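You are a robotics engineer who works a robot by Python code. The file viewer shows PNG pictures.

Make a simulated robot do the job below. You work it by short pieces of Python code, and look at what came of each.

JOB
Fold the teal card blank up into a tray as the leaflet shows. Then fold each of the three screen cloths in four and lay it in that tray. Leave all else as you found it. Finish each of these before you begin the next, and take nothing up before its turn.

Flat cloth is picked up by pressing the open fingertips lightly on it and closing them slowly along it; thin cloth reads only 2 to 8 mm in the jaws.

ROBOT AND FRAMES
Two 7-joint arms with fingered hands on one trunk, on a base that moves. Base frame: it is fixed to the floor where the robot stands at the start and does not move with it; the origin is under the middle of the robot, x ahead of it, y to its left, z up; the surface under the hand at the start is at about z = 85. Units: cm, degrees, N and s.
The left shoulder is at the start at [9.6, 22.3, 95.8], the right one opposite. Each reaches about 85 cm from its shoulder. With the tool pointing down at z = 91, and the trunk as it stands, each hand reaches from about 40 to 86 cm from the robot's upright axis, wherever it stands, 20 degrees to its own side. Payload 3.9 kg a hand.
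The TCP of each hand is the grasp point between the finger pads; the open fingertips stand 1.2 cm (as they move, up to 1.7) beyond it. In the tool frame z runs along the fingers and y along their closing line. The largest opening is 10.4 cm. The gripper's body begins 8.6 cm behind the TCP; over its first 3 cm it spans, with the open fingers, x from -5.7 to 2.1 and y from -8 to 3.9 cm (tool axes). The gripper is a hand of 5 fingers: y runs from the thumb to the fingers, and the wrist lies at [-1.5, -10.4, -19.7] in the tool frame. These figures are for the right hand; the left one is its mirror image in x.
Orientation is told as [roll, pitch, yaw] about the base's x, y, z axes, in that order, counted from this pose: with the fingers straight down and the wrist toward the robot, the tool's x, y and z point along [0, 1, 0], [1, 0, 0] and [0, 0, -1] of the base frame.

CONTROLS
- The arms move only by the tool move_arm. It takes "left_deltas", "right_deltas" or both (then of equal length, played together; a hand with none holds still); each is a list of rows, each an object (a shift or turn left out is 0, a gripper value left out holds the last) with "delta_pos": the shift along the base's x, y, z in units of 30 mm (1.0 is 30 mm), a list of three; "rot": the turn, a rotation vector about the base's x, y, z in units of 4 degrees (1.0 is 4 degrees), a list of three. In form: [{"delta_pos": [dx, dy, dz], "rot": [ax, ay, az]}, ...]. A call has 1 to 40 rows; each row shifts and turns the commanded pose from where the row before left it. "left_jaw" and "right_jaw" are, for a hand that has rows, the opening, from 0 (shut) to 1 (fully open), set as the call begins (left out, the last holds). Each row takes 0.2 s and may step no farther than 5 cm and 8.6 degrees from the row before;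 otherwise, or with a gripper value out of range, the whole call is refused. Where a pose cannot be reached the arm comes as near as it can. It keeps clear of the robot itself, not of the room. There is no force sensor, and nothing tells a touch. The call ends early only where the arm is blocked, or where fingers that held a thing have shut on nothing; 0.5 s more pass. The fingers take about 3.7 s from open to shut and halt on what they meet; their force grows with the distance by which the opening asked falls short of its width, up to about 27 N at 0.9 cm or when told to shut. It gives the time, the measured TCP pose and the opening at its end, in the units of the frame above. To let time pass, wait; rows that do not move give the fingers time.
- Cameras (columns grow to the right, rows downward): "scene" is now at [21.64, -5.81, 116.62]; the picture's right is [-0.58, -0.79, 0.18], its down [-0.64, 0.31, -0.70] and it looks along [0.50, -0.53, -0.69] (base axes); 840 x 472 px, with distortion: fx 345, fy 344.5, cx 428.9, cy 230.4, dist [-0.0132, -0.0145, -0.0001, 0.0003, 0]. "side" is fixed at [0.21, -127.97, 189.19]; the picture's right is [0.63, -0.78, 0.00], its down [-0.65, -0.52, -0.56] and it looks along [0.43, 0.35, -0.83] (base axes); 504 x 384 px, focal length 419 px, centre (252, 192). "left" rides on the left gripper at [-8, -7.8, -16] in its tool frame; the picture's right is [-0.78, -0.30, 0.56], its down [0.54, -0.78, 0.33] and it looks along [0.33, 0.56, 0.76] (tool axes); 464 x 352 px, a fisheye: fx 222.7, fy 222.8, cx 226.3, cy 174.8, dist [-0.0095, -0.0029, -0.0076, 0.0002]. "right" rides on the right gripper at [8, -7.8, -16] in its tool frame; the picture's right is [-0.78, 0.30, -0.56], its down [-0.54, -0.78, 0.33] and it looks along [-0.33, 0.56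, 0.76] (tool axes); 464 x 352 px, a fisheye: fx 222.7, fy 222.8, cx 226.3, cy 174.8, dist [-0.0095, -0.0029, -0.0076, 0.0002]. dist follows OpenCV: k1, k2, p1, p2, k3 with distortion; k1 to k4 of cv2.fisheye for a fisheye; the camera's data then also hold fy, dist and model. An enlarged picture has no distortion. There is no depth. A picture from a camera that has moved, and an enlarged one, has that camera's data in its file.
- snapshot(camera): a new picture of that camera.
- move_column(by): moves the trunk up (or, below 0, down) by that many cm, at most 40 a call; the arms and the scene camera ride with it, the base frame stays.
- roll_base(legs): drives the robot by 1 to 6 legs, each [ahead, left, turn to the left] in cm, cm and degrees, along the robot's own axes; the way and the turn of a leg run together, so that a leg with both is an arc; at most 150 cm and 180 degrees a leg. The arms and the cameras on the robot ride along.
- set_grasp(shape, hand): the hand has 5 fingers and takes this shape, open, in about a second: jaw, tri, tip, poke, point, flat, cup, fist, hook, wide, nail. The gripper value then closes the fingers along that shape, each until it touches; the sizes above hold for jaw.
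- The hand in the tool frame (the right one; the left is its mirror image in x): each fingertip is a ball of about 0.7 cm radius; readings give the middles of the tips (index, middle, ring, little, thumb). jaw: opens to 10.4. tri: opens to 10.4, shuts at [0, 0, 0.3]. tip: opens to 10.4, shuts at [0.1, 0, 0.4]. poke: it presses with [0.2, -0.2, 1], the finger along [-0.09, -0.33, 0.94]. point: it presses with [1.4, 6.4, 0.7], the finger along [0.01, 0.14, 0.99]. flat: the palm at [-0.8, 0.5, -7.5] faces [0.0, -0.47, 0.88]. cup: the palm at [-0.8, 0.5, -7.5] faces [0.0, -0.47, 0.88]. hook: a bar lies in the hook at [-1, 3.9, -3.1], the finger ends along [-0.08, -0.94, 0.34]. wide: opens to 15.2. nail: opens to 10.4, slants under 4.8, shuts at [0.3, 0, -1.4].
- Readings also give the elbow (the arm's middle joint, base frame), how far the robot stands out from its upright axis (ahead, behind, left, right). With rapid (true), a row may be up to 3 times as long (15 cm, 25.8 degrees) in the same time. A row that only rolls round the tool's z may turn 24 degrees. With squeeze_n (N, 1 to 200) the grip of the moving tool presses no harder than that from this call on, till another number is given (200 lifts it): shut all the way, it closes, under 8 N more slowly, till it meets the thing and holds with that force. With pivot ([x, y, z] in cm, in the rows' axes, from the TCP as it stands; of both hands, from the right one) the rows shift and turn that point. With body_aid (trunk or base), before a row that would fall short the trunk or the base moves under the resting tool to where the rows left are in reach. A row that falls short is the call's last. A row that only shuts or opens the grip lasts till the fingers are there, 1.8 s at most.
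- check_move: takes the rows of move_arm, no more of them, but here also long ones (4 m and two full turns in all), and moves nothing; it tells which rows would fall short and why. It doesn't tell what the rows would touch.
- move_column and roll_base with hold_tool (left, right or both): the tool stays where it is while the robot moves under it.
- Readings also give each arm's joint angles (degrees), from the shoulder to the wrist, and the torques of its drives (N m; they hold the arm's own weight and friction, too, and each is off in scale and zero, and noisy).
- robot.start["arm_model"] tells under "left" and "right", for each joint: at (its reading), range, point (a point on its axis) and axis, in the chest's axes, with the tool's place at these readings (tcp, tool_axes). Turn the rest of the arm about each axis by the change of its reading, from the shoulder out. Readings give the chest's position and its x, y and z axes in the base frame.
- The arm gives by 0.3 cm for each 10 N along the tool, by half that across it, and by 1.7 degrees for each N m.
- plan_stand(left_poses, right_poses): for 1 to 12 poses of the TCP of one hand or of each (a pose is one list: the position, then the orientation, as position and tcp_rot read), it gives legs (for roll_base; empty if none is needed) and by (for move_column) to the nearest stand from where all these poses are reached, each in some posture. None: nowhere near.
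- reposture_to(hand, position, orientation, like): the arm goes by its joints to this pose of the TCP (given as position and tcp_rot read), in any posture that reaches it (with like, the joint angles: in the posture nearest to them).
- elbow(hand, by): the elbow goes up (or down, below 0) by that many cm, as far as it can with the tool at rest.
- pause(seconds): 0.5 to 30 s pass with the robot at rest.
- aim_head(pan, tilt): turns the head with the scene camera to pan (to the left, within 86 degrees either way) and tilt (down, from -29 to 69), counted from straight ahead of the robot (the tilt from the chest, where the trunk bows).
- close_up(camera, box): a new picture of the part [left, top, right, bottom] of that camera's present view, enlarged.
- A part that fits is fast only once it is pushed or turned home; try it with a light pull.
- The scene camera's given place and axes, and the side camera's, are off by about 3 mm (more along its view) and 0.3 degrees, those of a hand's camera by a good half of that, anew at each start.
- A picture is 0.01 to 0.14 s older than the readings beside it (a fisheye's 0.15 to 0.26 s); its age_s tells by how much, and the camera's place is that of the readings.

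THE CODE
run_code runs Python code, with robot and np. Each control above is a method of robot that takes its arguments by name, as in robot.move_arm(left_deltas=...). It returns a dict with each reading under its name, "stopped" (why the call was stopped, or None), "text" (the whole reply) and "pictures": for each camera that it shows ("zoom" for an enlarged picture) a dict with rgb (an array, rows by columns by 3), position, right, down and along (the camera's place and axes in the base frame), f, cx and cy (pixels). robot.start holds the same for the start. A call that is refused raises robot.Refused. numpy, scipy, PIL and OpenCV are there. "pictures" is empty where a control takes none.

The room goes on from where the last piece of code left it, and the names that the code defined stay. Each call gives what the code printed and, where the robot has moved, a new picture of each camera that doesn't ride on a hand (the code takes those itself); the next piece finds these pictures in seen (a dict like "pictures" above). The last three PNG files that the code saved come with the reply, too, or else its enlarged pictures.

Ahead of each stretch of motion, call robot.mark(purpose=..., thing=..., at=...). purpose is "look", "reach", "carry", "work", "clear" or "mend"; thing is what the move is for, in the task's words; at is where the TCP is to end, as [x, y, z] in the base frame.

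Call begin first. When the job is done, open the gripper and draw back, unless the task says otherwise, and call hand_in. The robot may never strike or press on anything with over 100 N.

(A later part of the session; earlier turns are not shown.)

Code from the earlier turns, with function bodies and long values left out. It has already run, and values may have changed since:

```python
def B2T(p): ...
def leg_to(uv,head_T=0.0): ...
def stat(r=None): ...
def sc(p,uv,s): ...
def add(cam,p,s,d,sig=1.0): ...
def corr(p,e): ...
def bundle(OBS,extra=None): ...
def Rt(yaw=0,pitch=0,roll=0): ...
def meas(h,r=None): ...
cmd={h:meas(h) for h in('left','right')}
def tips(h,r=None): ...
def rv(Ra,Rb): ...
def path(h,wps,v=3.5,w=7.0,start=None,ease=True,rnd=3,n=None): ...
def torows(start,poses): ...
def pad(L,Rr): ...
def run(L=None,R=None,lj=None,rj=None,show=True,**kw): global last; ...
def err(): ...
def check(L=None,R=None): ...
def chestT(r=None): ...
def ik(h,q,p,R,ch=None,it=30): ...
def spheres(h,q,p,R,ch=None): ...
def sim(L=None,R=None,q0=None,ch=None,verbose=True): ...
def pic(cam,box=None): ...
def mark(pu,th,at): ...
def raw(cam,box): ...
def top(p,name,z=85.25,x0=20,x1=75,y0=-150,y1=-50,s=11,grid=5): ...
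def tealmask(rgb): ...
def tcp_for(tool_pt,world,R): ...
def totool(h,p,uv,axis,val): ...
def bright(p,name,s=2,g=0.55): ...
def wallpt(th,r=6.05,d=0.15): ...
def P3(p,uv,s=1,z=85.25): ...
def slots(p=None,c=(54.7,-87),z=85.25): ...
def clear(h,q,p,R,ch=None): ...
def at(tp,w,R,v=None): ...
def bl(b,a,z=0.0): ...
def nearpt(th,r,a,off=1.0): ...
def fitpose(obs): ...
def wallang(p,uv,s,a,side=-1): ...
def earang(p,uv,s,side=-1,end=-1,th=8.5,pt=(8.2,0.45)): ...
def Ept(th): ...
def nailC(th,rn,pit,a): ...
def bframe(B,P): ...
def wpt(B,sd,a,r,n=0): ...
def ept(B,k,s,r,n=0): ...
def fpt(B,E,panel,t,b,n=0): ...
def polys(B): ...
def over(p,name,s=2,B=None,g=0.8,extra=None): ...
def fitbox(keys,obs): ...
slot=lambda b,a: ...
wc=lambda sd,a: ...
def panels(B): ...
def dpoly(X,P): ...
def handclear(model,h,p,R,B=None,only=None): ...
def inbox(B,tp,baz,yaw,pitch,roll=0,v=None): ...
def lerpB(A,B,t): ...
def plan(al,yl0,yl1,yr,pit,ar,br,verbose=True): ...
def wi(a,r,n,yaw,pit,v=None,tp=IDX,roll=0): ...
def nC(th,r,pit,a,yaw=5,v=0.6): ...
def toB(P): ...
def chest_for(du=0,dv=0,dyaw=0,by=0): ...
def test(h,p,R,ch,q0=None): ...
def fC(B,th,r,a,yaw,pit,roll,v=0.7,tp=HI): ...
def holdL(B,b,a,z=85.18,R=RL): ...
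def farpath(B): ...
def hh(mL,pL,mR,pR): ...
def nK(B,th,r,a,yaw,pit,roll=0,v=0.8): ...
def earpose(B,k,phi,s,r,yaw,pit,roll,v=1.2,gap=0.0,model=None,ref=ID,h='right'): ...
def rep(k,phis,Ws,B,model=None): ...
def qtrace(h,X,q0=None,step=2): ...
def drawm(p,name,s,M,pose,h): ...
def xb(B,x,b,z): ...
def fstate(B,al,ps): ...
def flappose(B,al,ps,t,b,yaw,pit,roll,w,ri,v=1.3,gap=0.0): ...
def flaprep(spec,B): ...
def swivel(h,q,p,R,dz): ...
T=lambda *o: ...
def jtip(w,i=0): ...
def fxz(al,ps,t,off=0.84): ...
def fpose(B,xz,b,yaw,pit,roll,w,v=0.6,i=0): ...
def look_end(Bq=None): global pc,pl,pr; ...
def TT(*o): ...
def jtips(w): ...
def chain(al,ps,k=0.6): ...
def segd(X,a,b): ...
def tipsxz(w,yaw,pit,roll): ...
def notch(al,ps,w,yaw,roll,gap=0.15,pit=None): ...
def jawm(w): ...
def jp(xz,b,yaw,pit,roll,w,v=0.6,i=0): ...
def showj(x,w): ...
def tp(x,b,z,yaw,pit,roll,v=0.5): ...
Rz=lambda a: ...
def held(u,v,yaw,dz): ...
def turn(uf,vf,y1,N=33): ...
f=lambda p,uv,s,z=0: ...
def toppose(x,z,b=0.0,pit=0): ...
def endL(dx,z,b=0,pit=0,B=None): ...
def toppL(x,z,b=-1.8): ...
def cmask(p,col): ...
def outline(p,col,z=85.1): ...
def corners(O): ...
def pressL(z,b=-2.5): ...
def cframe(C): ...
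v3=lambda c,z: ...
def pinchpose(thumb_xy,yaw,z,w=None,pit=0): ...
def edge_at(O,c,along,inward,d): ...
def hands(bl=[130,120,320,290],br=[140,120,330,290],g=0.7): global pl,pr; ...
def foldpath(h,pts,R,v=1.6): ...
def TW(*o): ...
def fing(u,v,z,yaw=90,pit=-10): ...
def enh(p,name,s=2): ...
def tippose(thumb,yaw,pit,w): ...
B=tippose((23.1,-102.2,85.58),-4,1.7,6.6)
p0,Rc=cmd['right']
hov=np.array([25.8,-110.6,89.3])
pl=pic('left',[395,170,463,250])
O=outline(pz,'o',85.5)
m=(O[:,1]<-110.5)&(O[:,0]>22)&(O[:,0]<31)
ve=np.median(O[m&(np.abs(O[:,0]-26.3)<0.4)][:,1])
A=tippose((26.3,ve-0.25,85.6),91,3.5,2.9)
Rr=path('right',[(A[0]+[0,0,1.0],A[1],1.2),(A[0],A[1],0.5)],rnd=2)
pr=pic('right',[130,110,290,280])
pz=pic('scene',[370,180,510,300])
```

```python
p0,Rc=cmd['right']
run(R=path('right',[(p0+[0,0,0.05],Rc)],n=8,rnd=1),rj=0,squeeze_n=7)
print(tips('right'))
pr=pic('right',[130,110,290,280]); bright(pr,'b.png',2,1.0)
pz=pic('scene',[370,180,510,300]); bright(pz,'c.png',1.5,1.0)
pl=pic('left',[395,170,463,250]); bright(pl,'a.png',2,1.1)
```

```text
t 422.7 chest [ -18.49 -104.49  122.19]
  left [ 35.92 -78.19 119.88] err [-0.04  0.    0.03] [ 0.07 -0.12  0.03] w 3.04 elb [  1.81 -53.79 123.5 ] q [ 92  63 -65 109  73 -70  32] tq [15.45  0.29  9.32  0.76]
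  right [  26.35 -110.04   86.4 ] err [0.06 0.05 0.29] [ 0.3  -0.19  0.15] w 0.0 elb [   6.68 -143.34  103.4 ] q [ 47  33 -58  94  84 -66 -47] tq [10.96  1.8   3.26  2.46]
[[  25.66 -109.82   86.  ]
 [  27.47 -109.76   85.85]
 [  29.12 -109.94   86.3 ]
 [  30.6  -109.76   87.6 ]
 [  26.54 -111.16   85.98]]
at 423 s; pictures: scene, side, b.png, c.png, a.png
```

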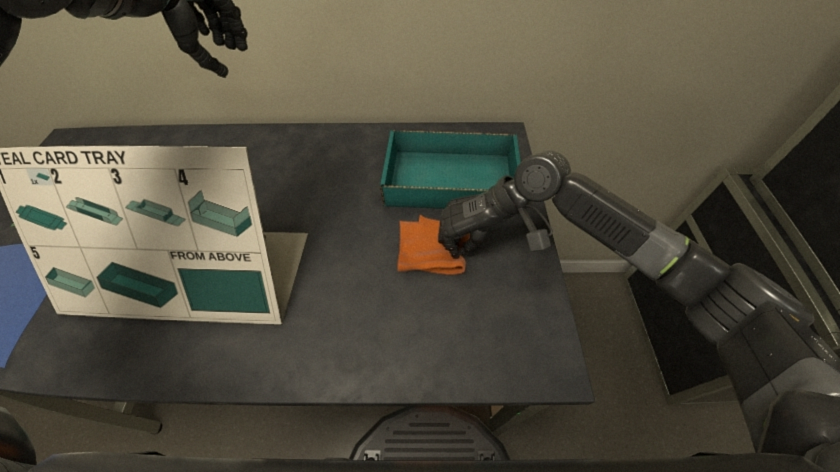

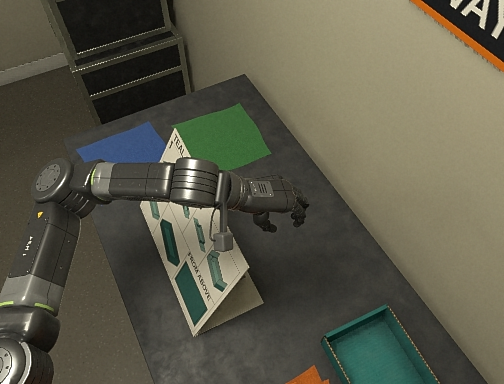

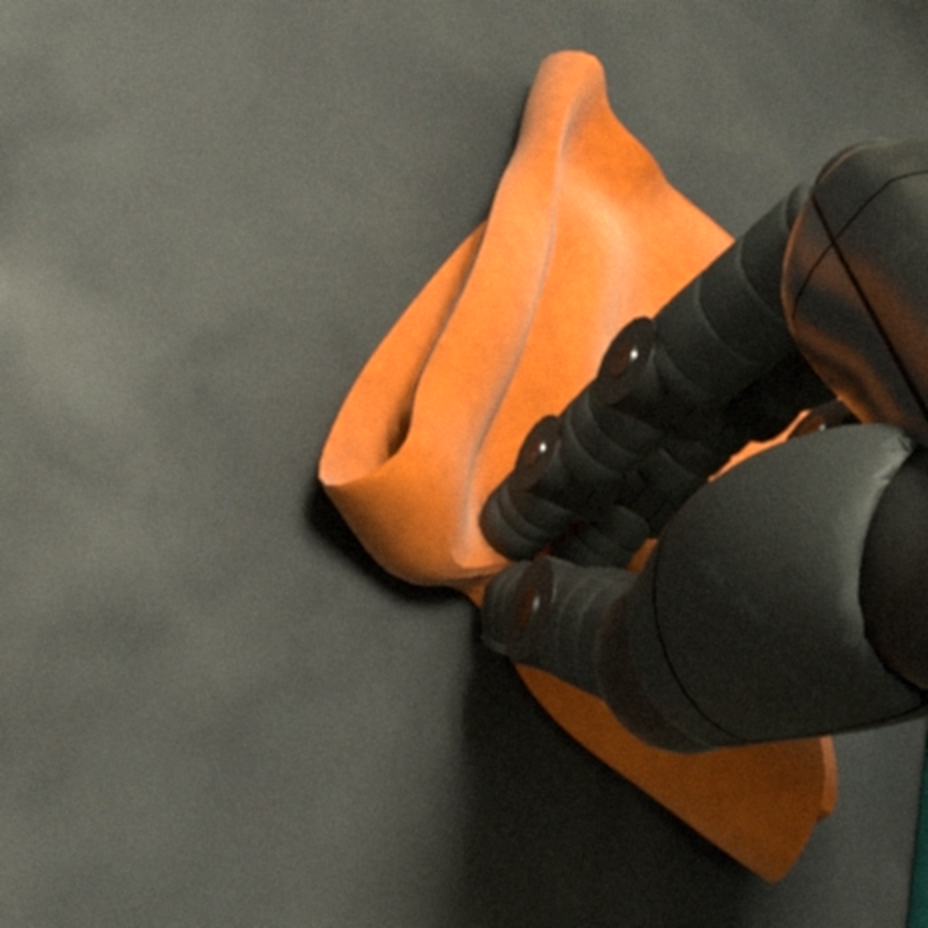

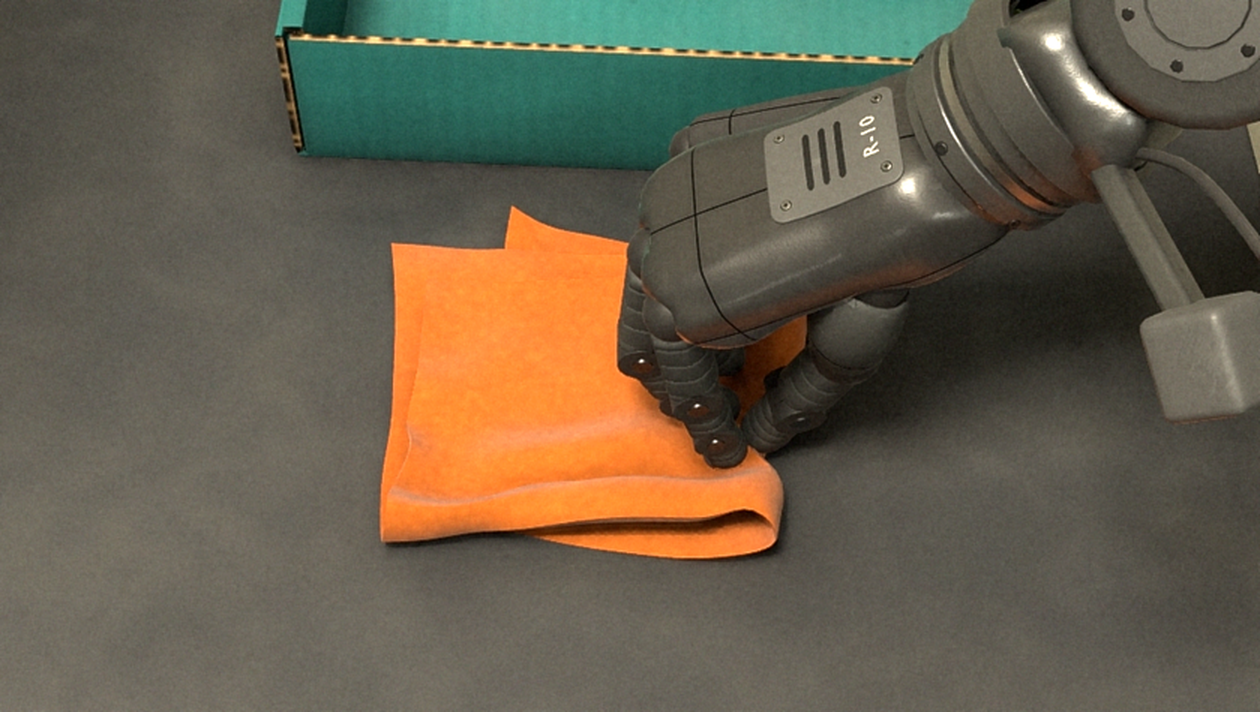

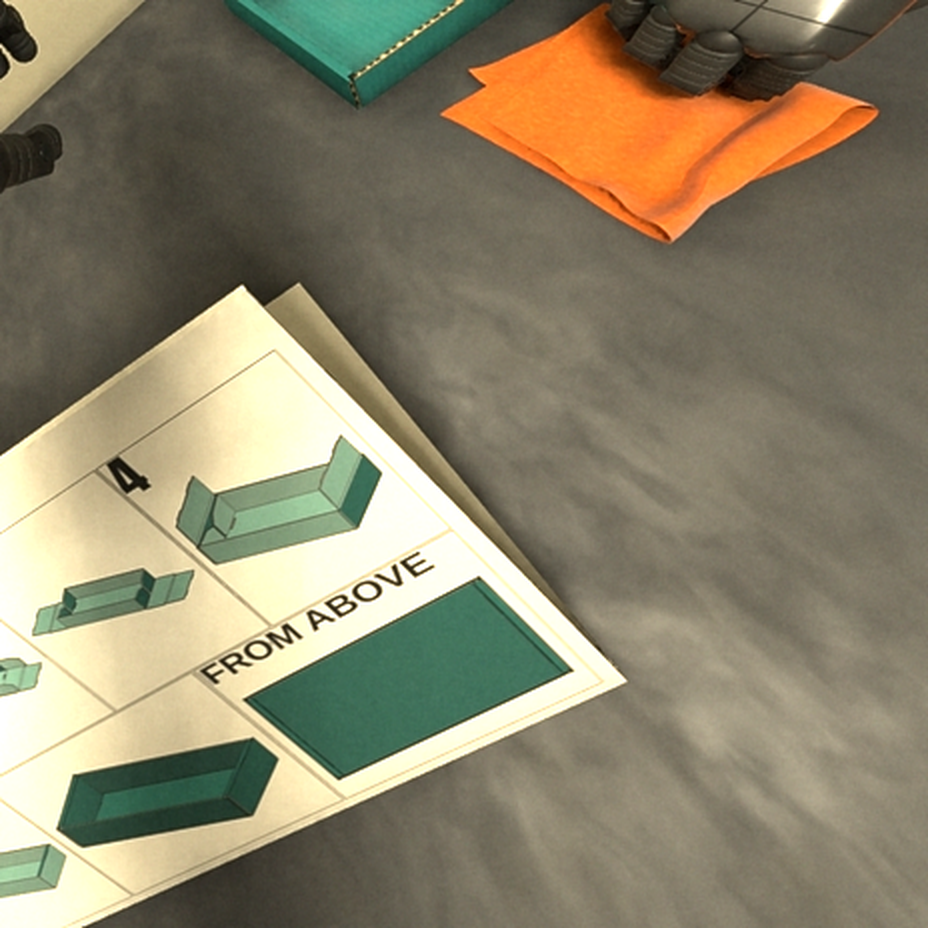

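```python
p0,Rc=cmd['right']
test=path('right',[(p0+[0,3,16],Rc),(np.array([44.9,-99,101.0]),Rt(87,3)),(np.array([44.7,-102,94.0]),Rt(87,6)),(np.array([44.5,-108,86.8]),Rt(87,8))],v=3)
sim(R=test); check(R=test)
mark('carry','orange screen cloth',[44.5,-108,86.8])
Rr=path('right',[(p0+[0,0,1.6],Rc,0.8),(p0+[-0.5,1.2,6.5],Rc,1.3)],rnd=2)
run(R=Rr,rj=0,squeeze_n=12)
print(tips('right'))
pr=pic('right',[110,90,350,330]); bright(pr,'b.png',2,1.0)
pz=pic('scene',[370,160,530,300]); bright(pz,'c.png',1.5,1.0)
pl=pic('left',[395,150,463,250]); bright(pl,'a.png',2,1.1)
```

```text
20 rows {'right -ikerr': (-0.0, 19, ''), 'right elbowbend': (22.2, 19, ''), 'right limit': (20.2, 19, 4), 'right leaflet': (22.0, 10, 'palm'), 'right wall': (17.9, 14, 'wrist'), 'right table': (8.6, 19, 'palm'), 'arms': (25.7, 11, ('palm', 'palm'))}
   right end q [ 68   3 -51  22  93 -72 -84] elbow [  16.09 -126.92  110.66]
every row is in reach
right fingertips at the last pose, as now bent (base frame): [[30.5, -138.6, 86.5], [32.1, -139.3, 86.4], [33.4, -140.3, 86.7], [34.7, -140.9, 88.1], [30.7, -140.1, 86.3]]
t 424.6 chest [ -18.42 -104.47  122.19]
  left [ 36.   -78.18 119.84] err [ 0.04  0.02 -0.01] [0. 0. 0.] w 3.04 elb [  1.81 -53.79 123.5 ] q [ 92  63 -65 109  73 -70  32] tq [16.    0.21  9.24  0.07]
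  right [  25.84 -108.82   92.6 ] err [ 0.05  0.07 -0.01] [ 0.2  -0.1   0.15] w 0.0 elb [   8.39 -143.26  105.3 ] q [ 52  33 -56 100  84 -72 -39] tq [14.49  1.1   5.36  2.77]
[[  25.22 -108.36   92.22]
 [  26.97 -108.46   92.26]
 [  28.56 -108.36   92.55]
 [  29.97 -108.23   93.8 ]
 [  25.91 -109.4    92.39]]
at 425 s; pictures: scene, side, b.png, c.png, a.png
```

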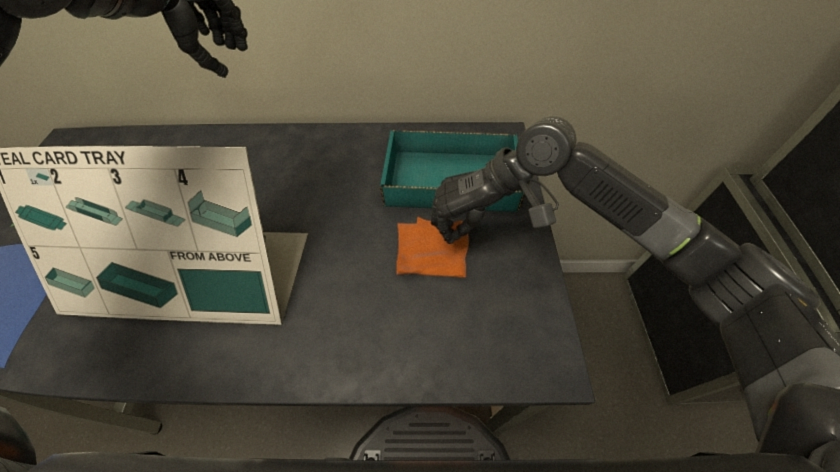

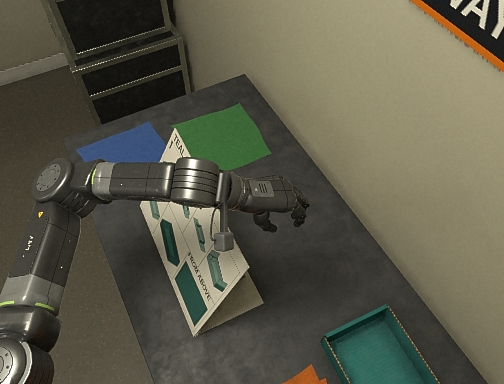

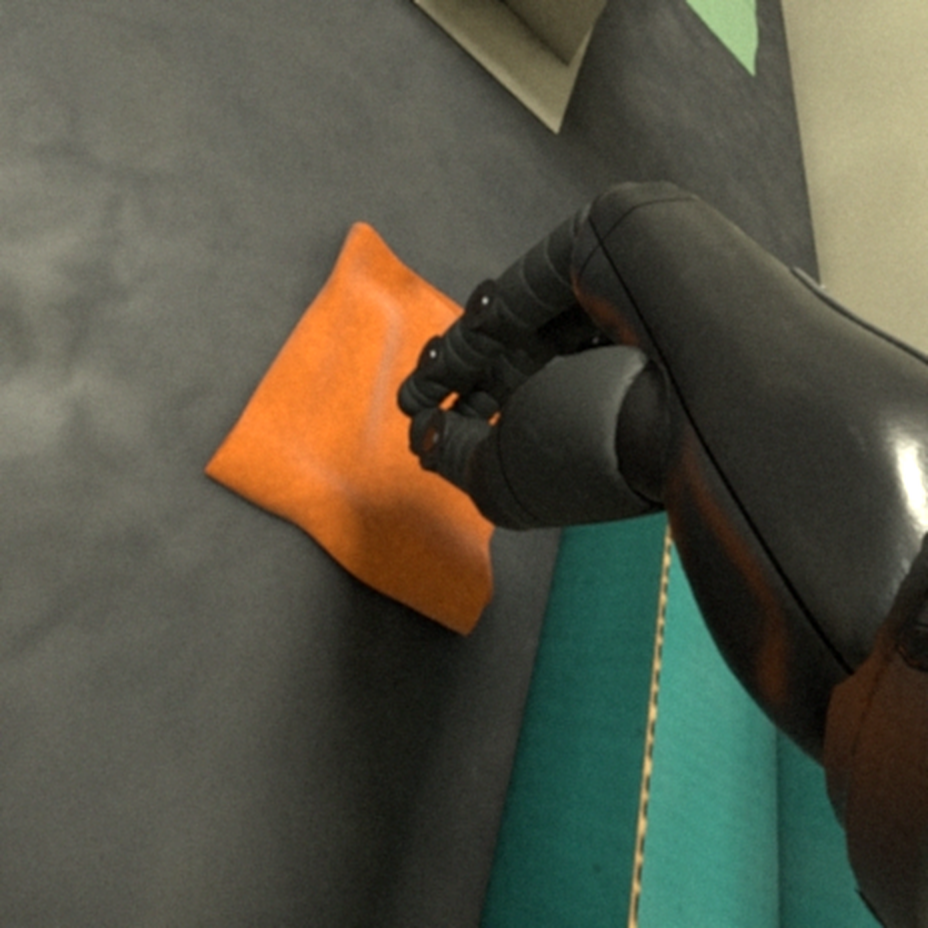

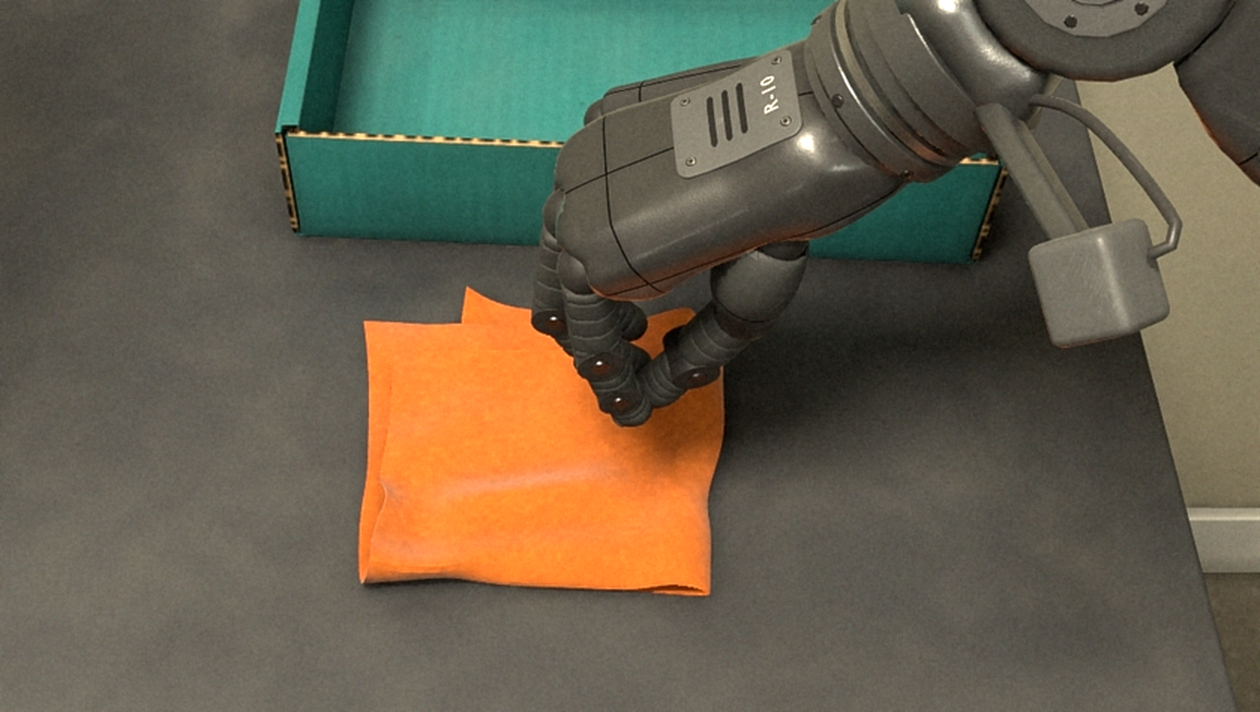

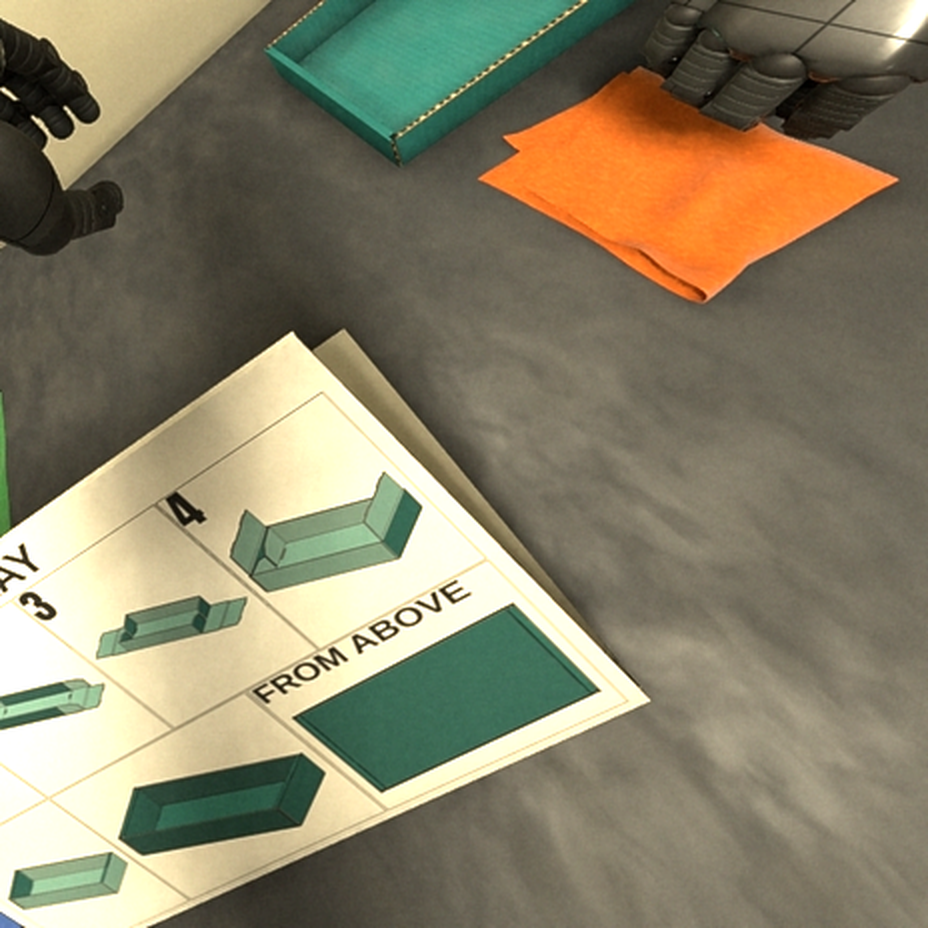

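```python
pzz=pic('scene',[385,205,485,290]); enh(pzz,'a.png',1.5)
O=outline(pz,'o',85.5); m=(O[:,1]<-110.5)&(O[:,0]>22)&(O[:,0]<34); print(np.round(O[m][::8],2).tolist())
ve=np.median(O[m&(np.abs(O[:,0]-27.4)<0.5)][:,1]); print(ve)
WB=5.6
def fingpose(mid,yaw,pit,w):
    "pose with the middle between index and middle tips at mid"
    R=Rt(yaw,pit); T=jtips(w); return (np.array(mid,float)-R@((T[0]+T[1])/2),R)
A=fingpose((27.55,ve-0.75+WB+1.5,85.70),91,2.4,WB); print(A[0],jtips(WB)@A[1].T+A[0])
Rr=path('right',[(A[0]+[0,0,3.5],A[1],0.8),(A[0]+[0,0,1.0],A[1],0.9),(A[0],A[1],0.5)],rnd=2); print(len(Rr))
mark('mend','orange screen cloth',A[0])
run(R=Rr,rj=WB/10.4)
print(tips('right'))
pr=pic('right',[130,110,290,280]); bright(pr,'b.png',2,1.0)
pz=pic('scene',[370,180,510,300]); bright(pz,'c.png',1.5,1.0)
```

```text
[[22.07, -111.36], [23.08, -111.42], [24.1, -111.43], [25.15, -111.38], [26.21, -111.68], [27.29, -111.98], [28.4, -112.23], [29.53, -112.36], [30.67, -112.38], [30.82, -111.85], [30.39, -110.87]]
-112.04525072996739
[  27.37 -109.23   85.93] [[  26.71 -105.71   85.7 ]
 [  28.39 -105.68   85.7 ]
 [  30.1  -105.65   86.08]
 [  31.44 -105.7    87.41]
 [  27.4  -112.8    85.46]]
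11
t 427.1 chest [ -18.5  -104.45  122.2 ]
  left [ 35.91 -78.16 119.88] err [-0.05  0.03  0.03] [-0.03 -0.1  -0.  ] w 3.04 elb [  1.81 -53.79 123.5 ] q [ 92  63 -65 109  72 -70  32] tq [15.07  0.52  9.04  0.82]
  right [  27.33 -109.17   86.27] err [-0.04  0.07  0.34] [ 0.01 -0.4   0.14] w 5.61 elb [   7.61 -141.96  103.3 ] q [ 48  30 -58  91  82 -68 -47] tq [11.63  1.37  3.11  2.01]
[[  26.6  -105.62   86.02]
 [  28.35 -105.58   86.05]
 [  29.98 -105.53   86.39]
 [  31.44 -105.46   87.68]
 [  27.4  -112.62   85.82]]
at 427 s; pictures: scene, side, a.png, b.png, c.png
```

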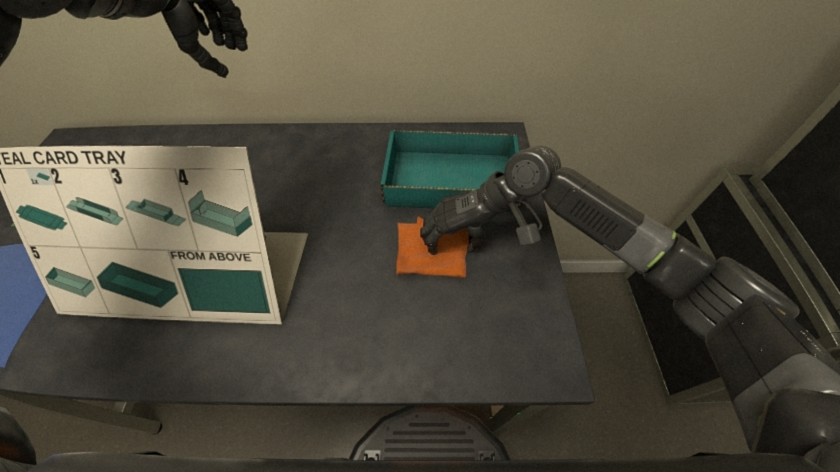

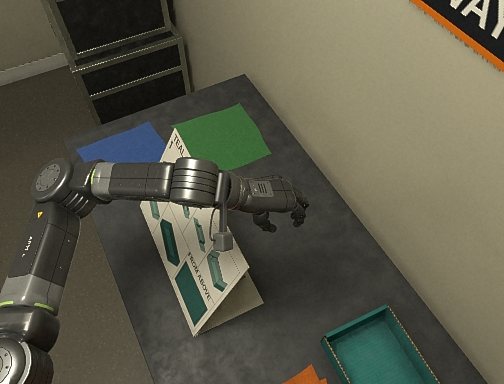

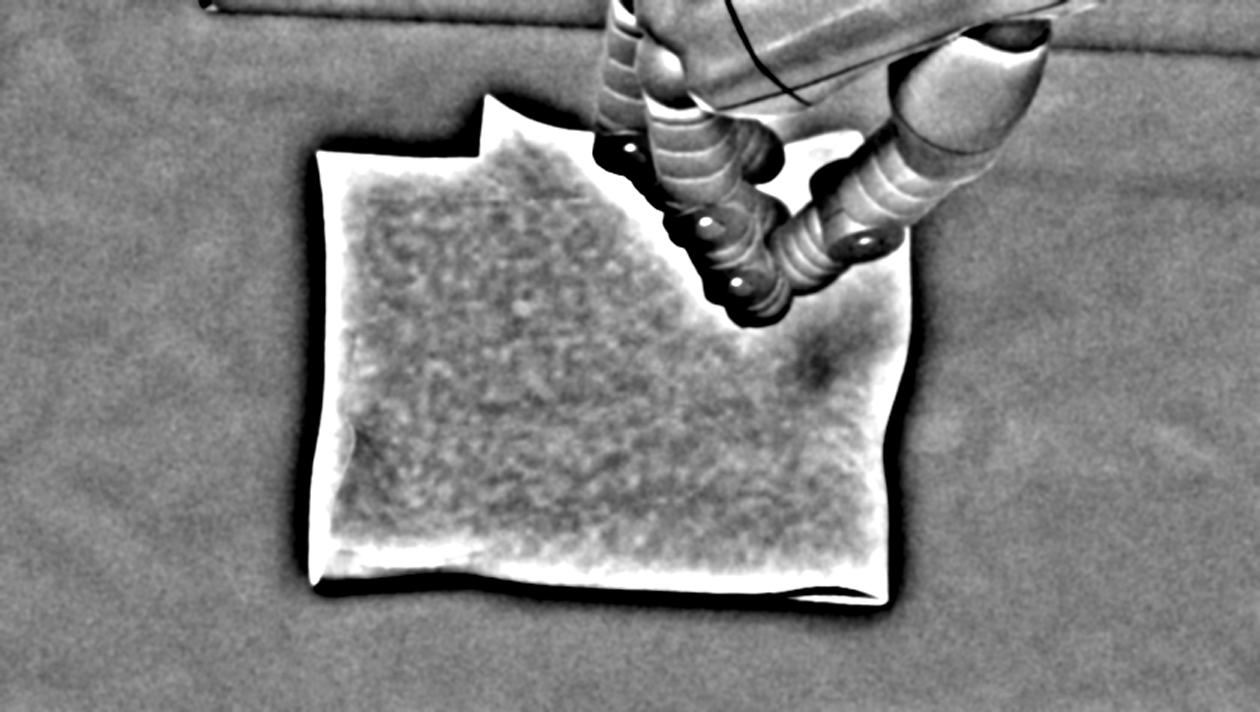

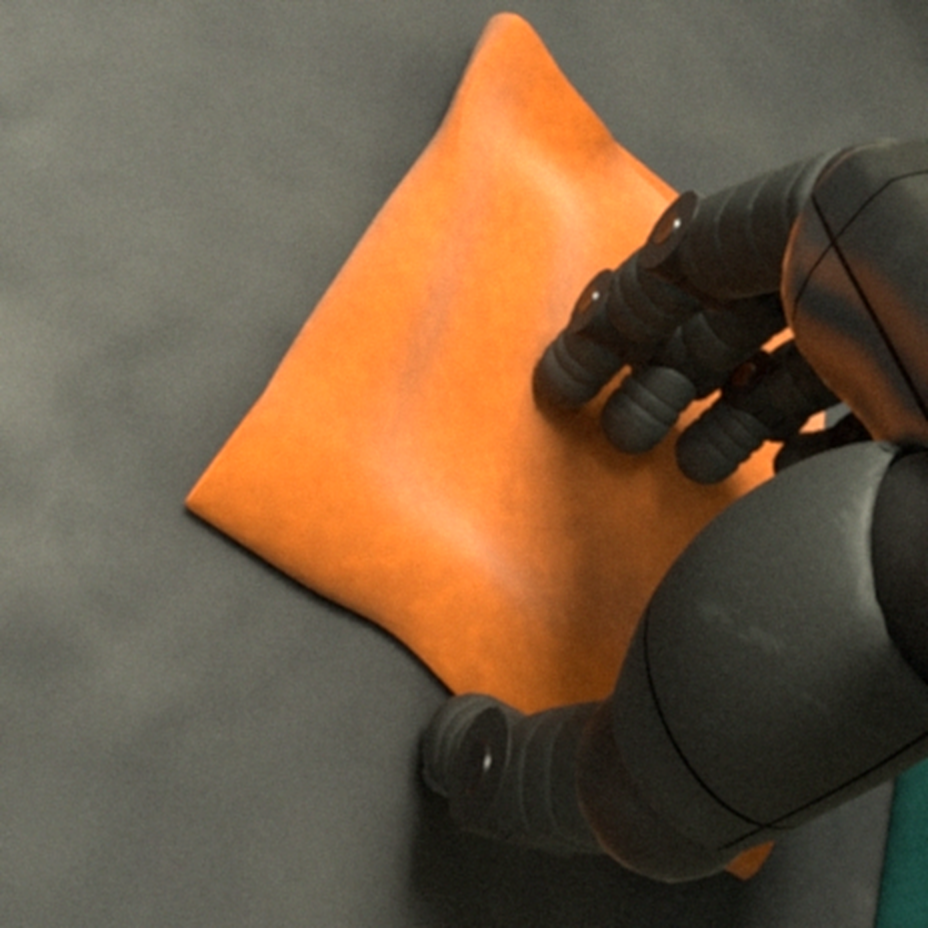

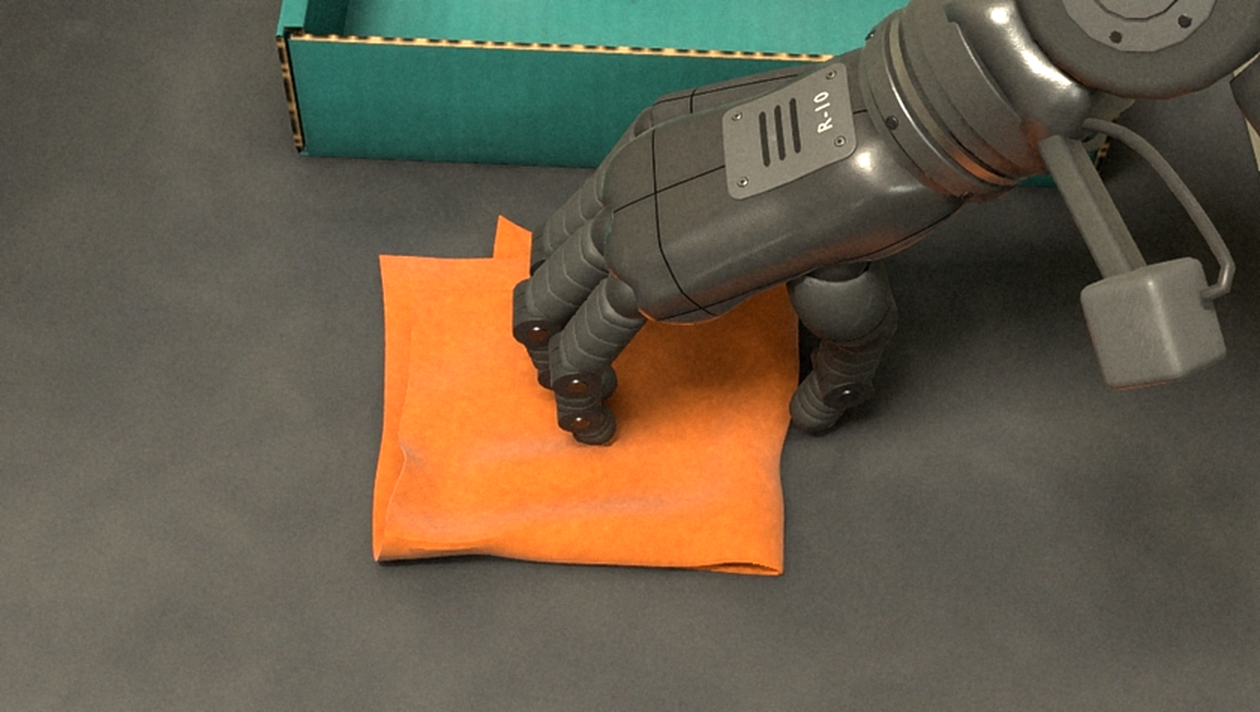

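```python
mid0=np.array([27.55,ve-0.75+WB+1.5,85.72])
B=fingpose(mid0+[0,-0.3,0],91,4.2,2.8)
Rr=path('right',[B],n=7,rnd=1)
run(R=Rr,rj=2.8/10.4,squeeze_n=7.5)
print(tips('right'))
pr=pic('right',[130,110,290,280]); bright(pr,'b.png',2,1.0)
pz=pic('scene',[370,180,510,300]); bright(pz,'c.png',1.5,1.0)
pl=pic('left',[395,170,463,250]); bright(pl,'a.png',2,1.1)
```

```text
t 429.2 chest [ -18.49 -104.47  122.2 ]
  left [ 35.93 -78.16 119.88] err [-0.03  0.03  0.03] [-0.03 -0.1  -0.  ] w 3.04 elb [  1.81 -53.79 123.5 ] q [ 92  63 -65 109  73 -70  32] tq [15.69 -0.09  9.21  0.8 ]
  right [  27.37 -108.12   86.22] err [0.02 0.02 0.28] [-0.1  -0.2   0.25] w 2.14 elb [   7.69 -141.38  103.  ] q [ 48  29 -58  90  82 -67 -48] tq [11.15  1.07  3.09  2.12]
[[  26.73 -106.65   85.9 ]
 [  28.36 -106.57   85.98]
 [  30.13 -106.92   86.29]
 [  31.52 -106.79   87.54]
 [  27.28 -110.     85.89]]
at 429 s; pictures: scene, side, b.png, c.png, a.png
```

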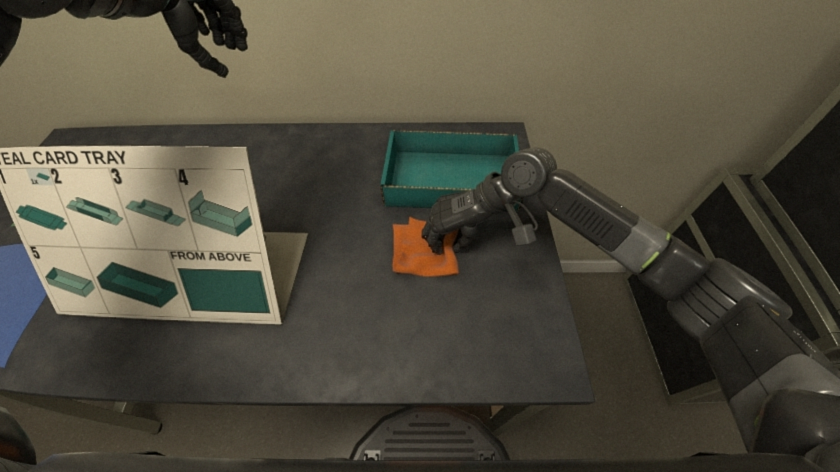

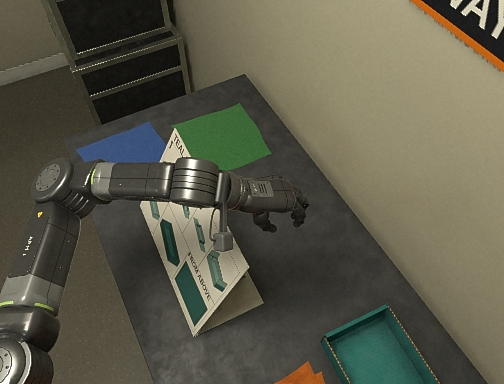

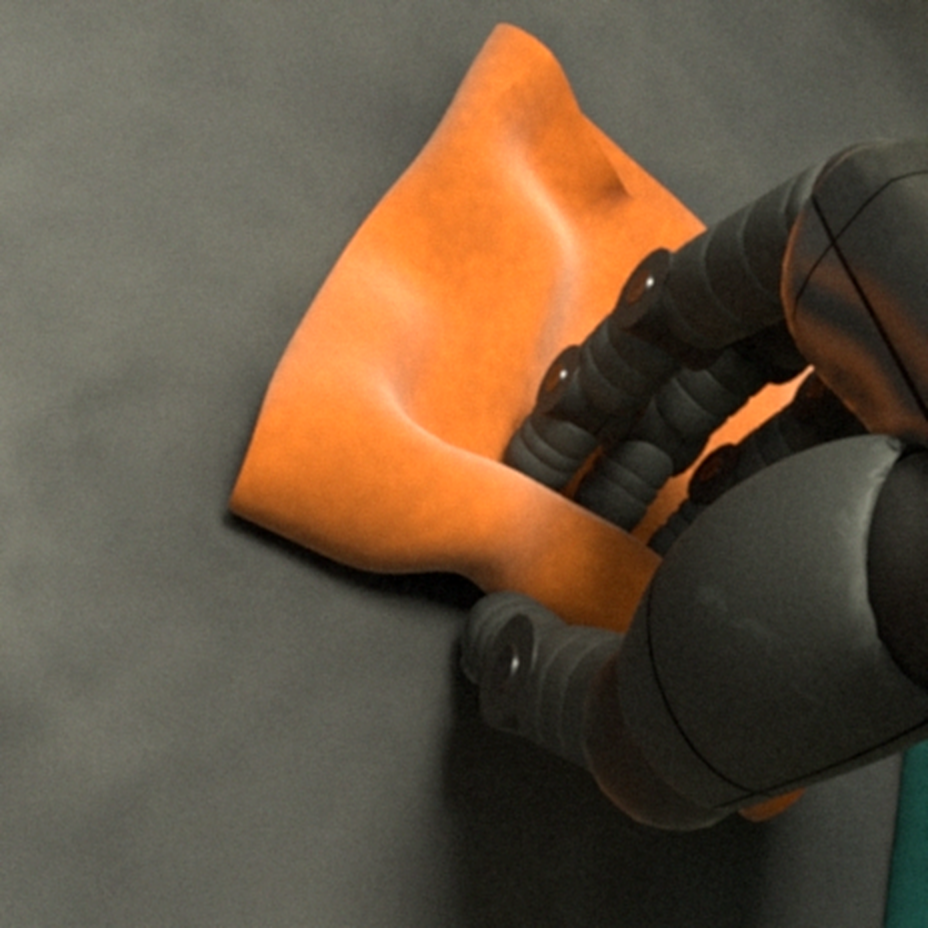

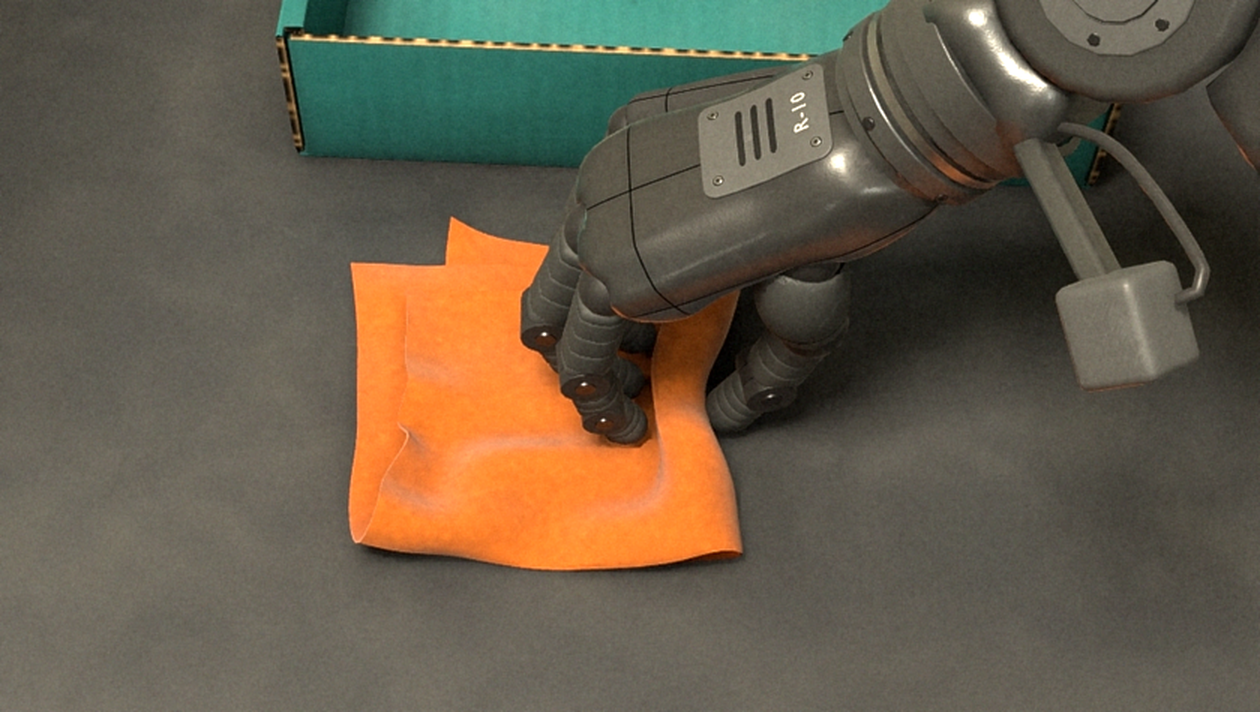

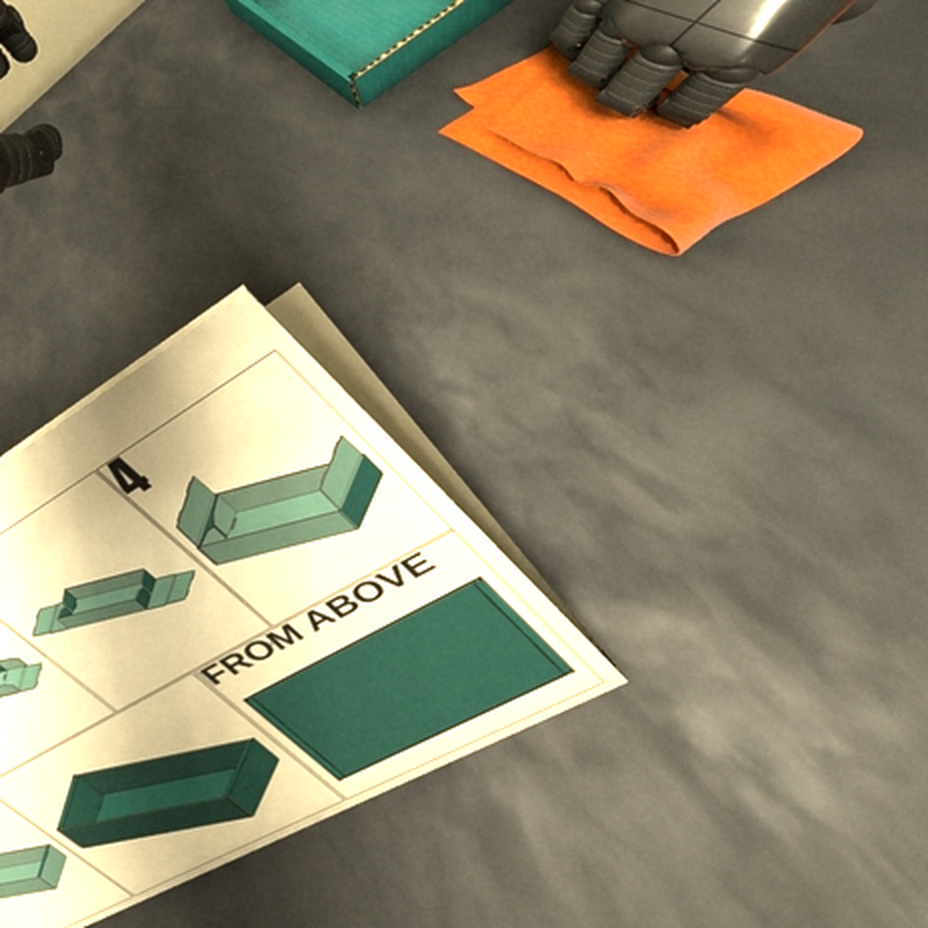

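```python
p0,Rc=cmd['right']
B=(p0+[0,0.5,0.05],Rt(91,6))
run(R=path('right',[B],n=7,rnd=1),rj=0,squeeze_n=7.5)
print(tips('right'))
pr=pic('right',[130,110,290,280]); bright(pr,'b.png',2,1.0)
pz=pic('scene',[370,180,510,300]); bright(pz,'c.png',1.5,1.0)
pl=pic('left',[395,170,463,250]); bright(pl,'a.png',2,1.1)
```

```text
t 431.2 chest [ -18.47 -104.47  122.19]
  left [ 35.95 -78.16 119.86] err [-0.01  0.03  0.01] [0. 0. 0.] w 3.04 elb [  1.81 -53.79 123.5 ] q [ 92  63 -65 109  73 -70  32] tq [15.76  0.06  9.19  0.48]
  right [  27.38 -107.58   86.16] err [0.03 0.06 0.17] [-0.19 -0.3   0.03] w 0.94 elb [   7.47 -141.37  102.6 ] q [ 47  29 -57  90  83 -66 -48] tq [12.38  1.06  3.93  2.73]
[[  26.88 -106.86   85.92]
 [  28.46 -106.74   85.91]
 [  30.15 -107.17   86.18]
 [  31.57 -106.96   87.44]
 [  27.43 -108.74   85.94]]
at 431 s; pictures: scene, side, b.png, c.png, a.png
```

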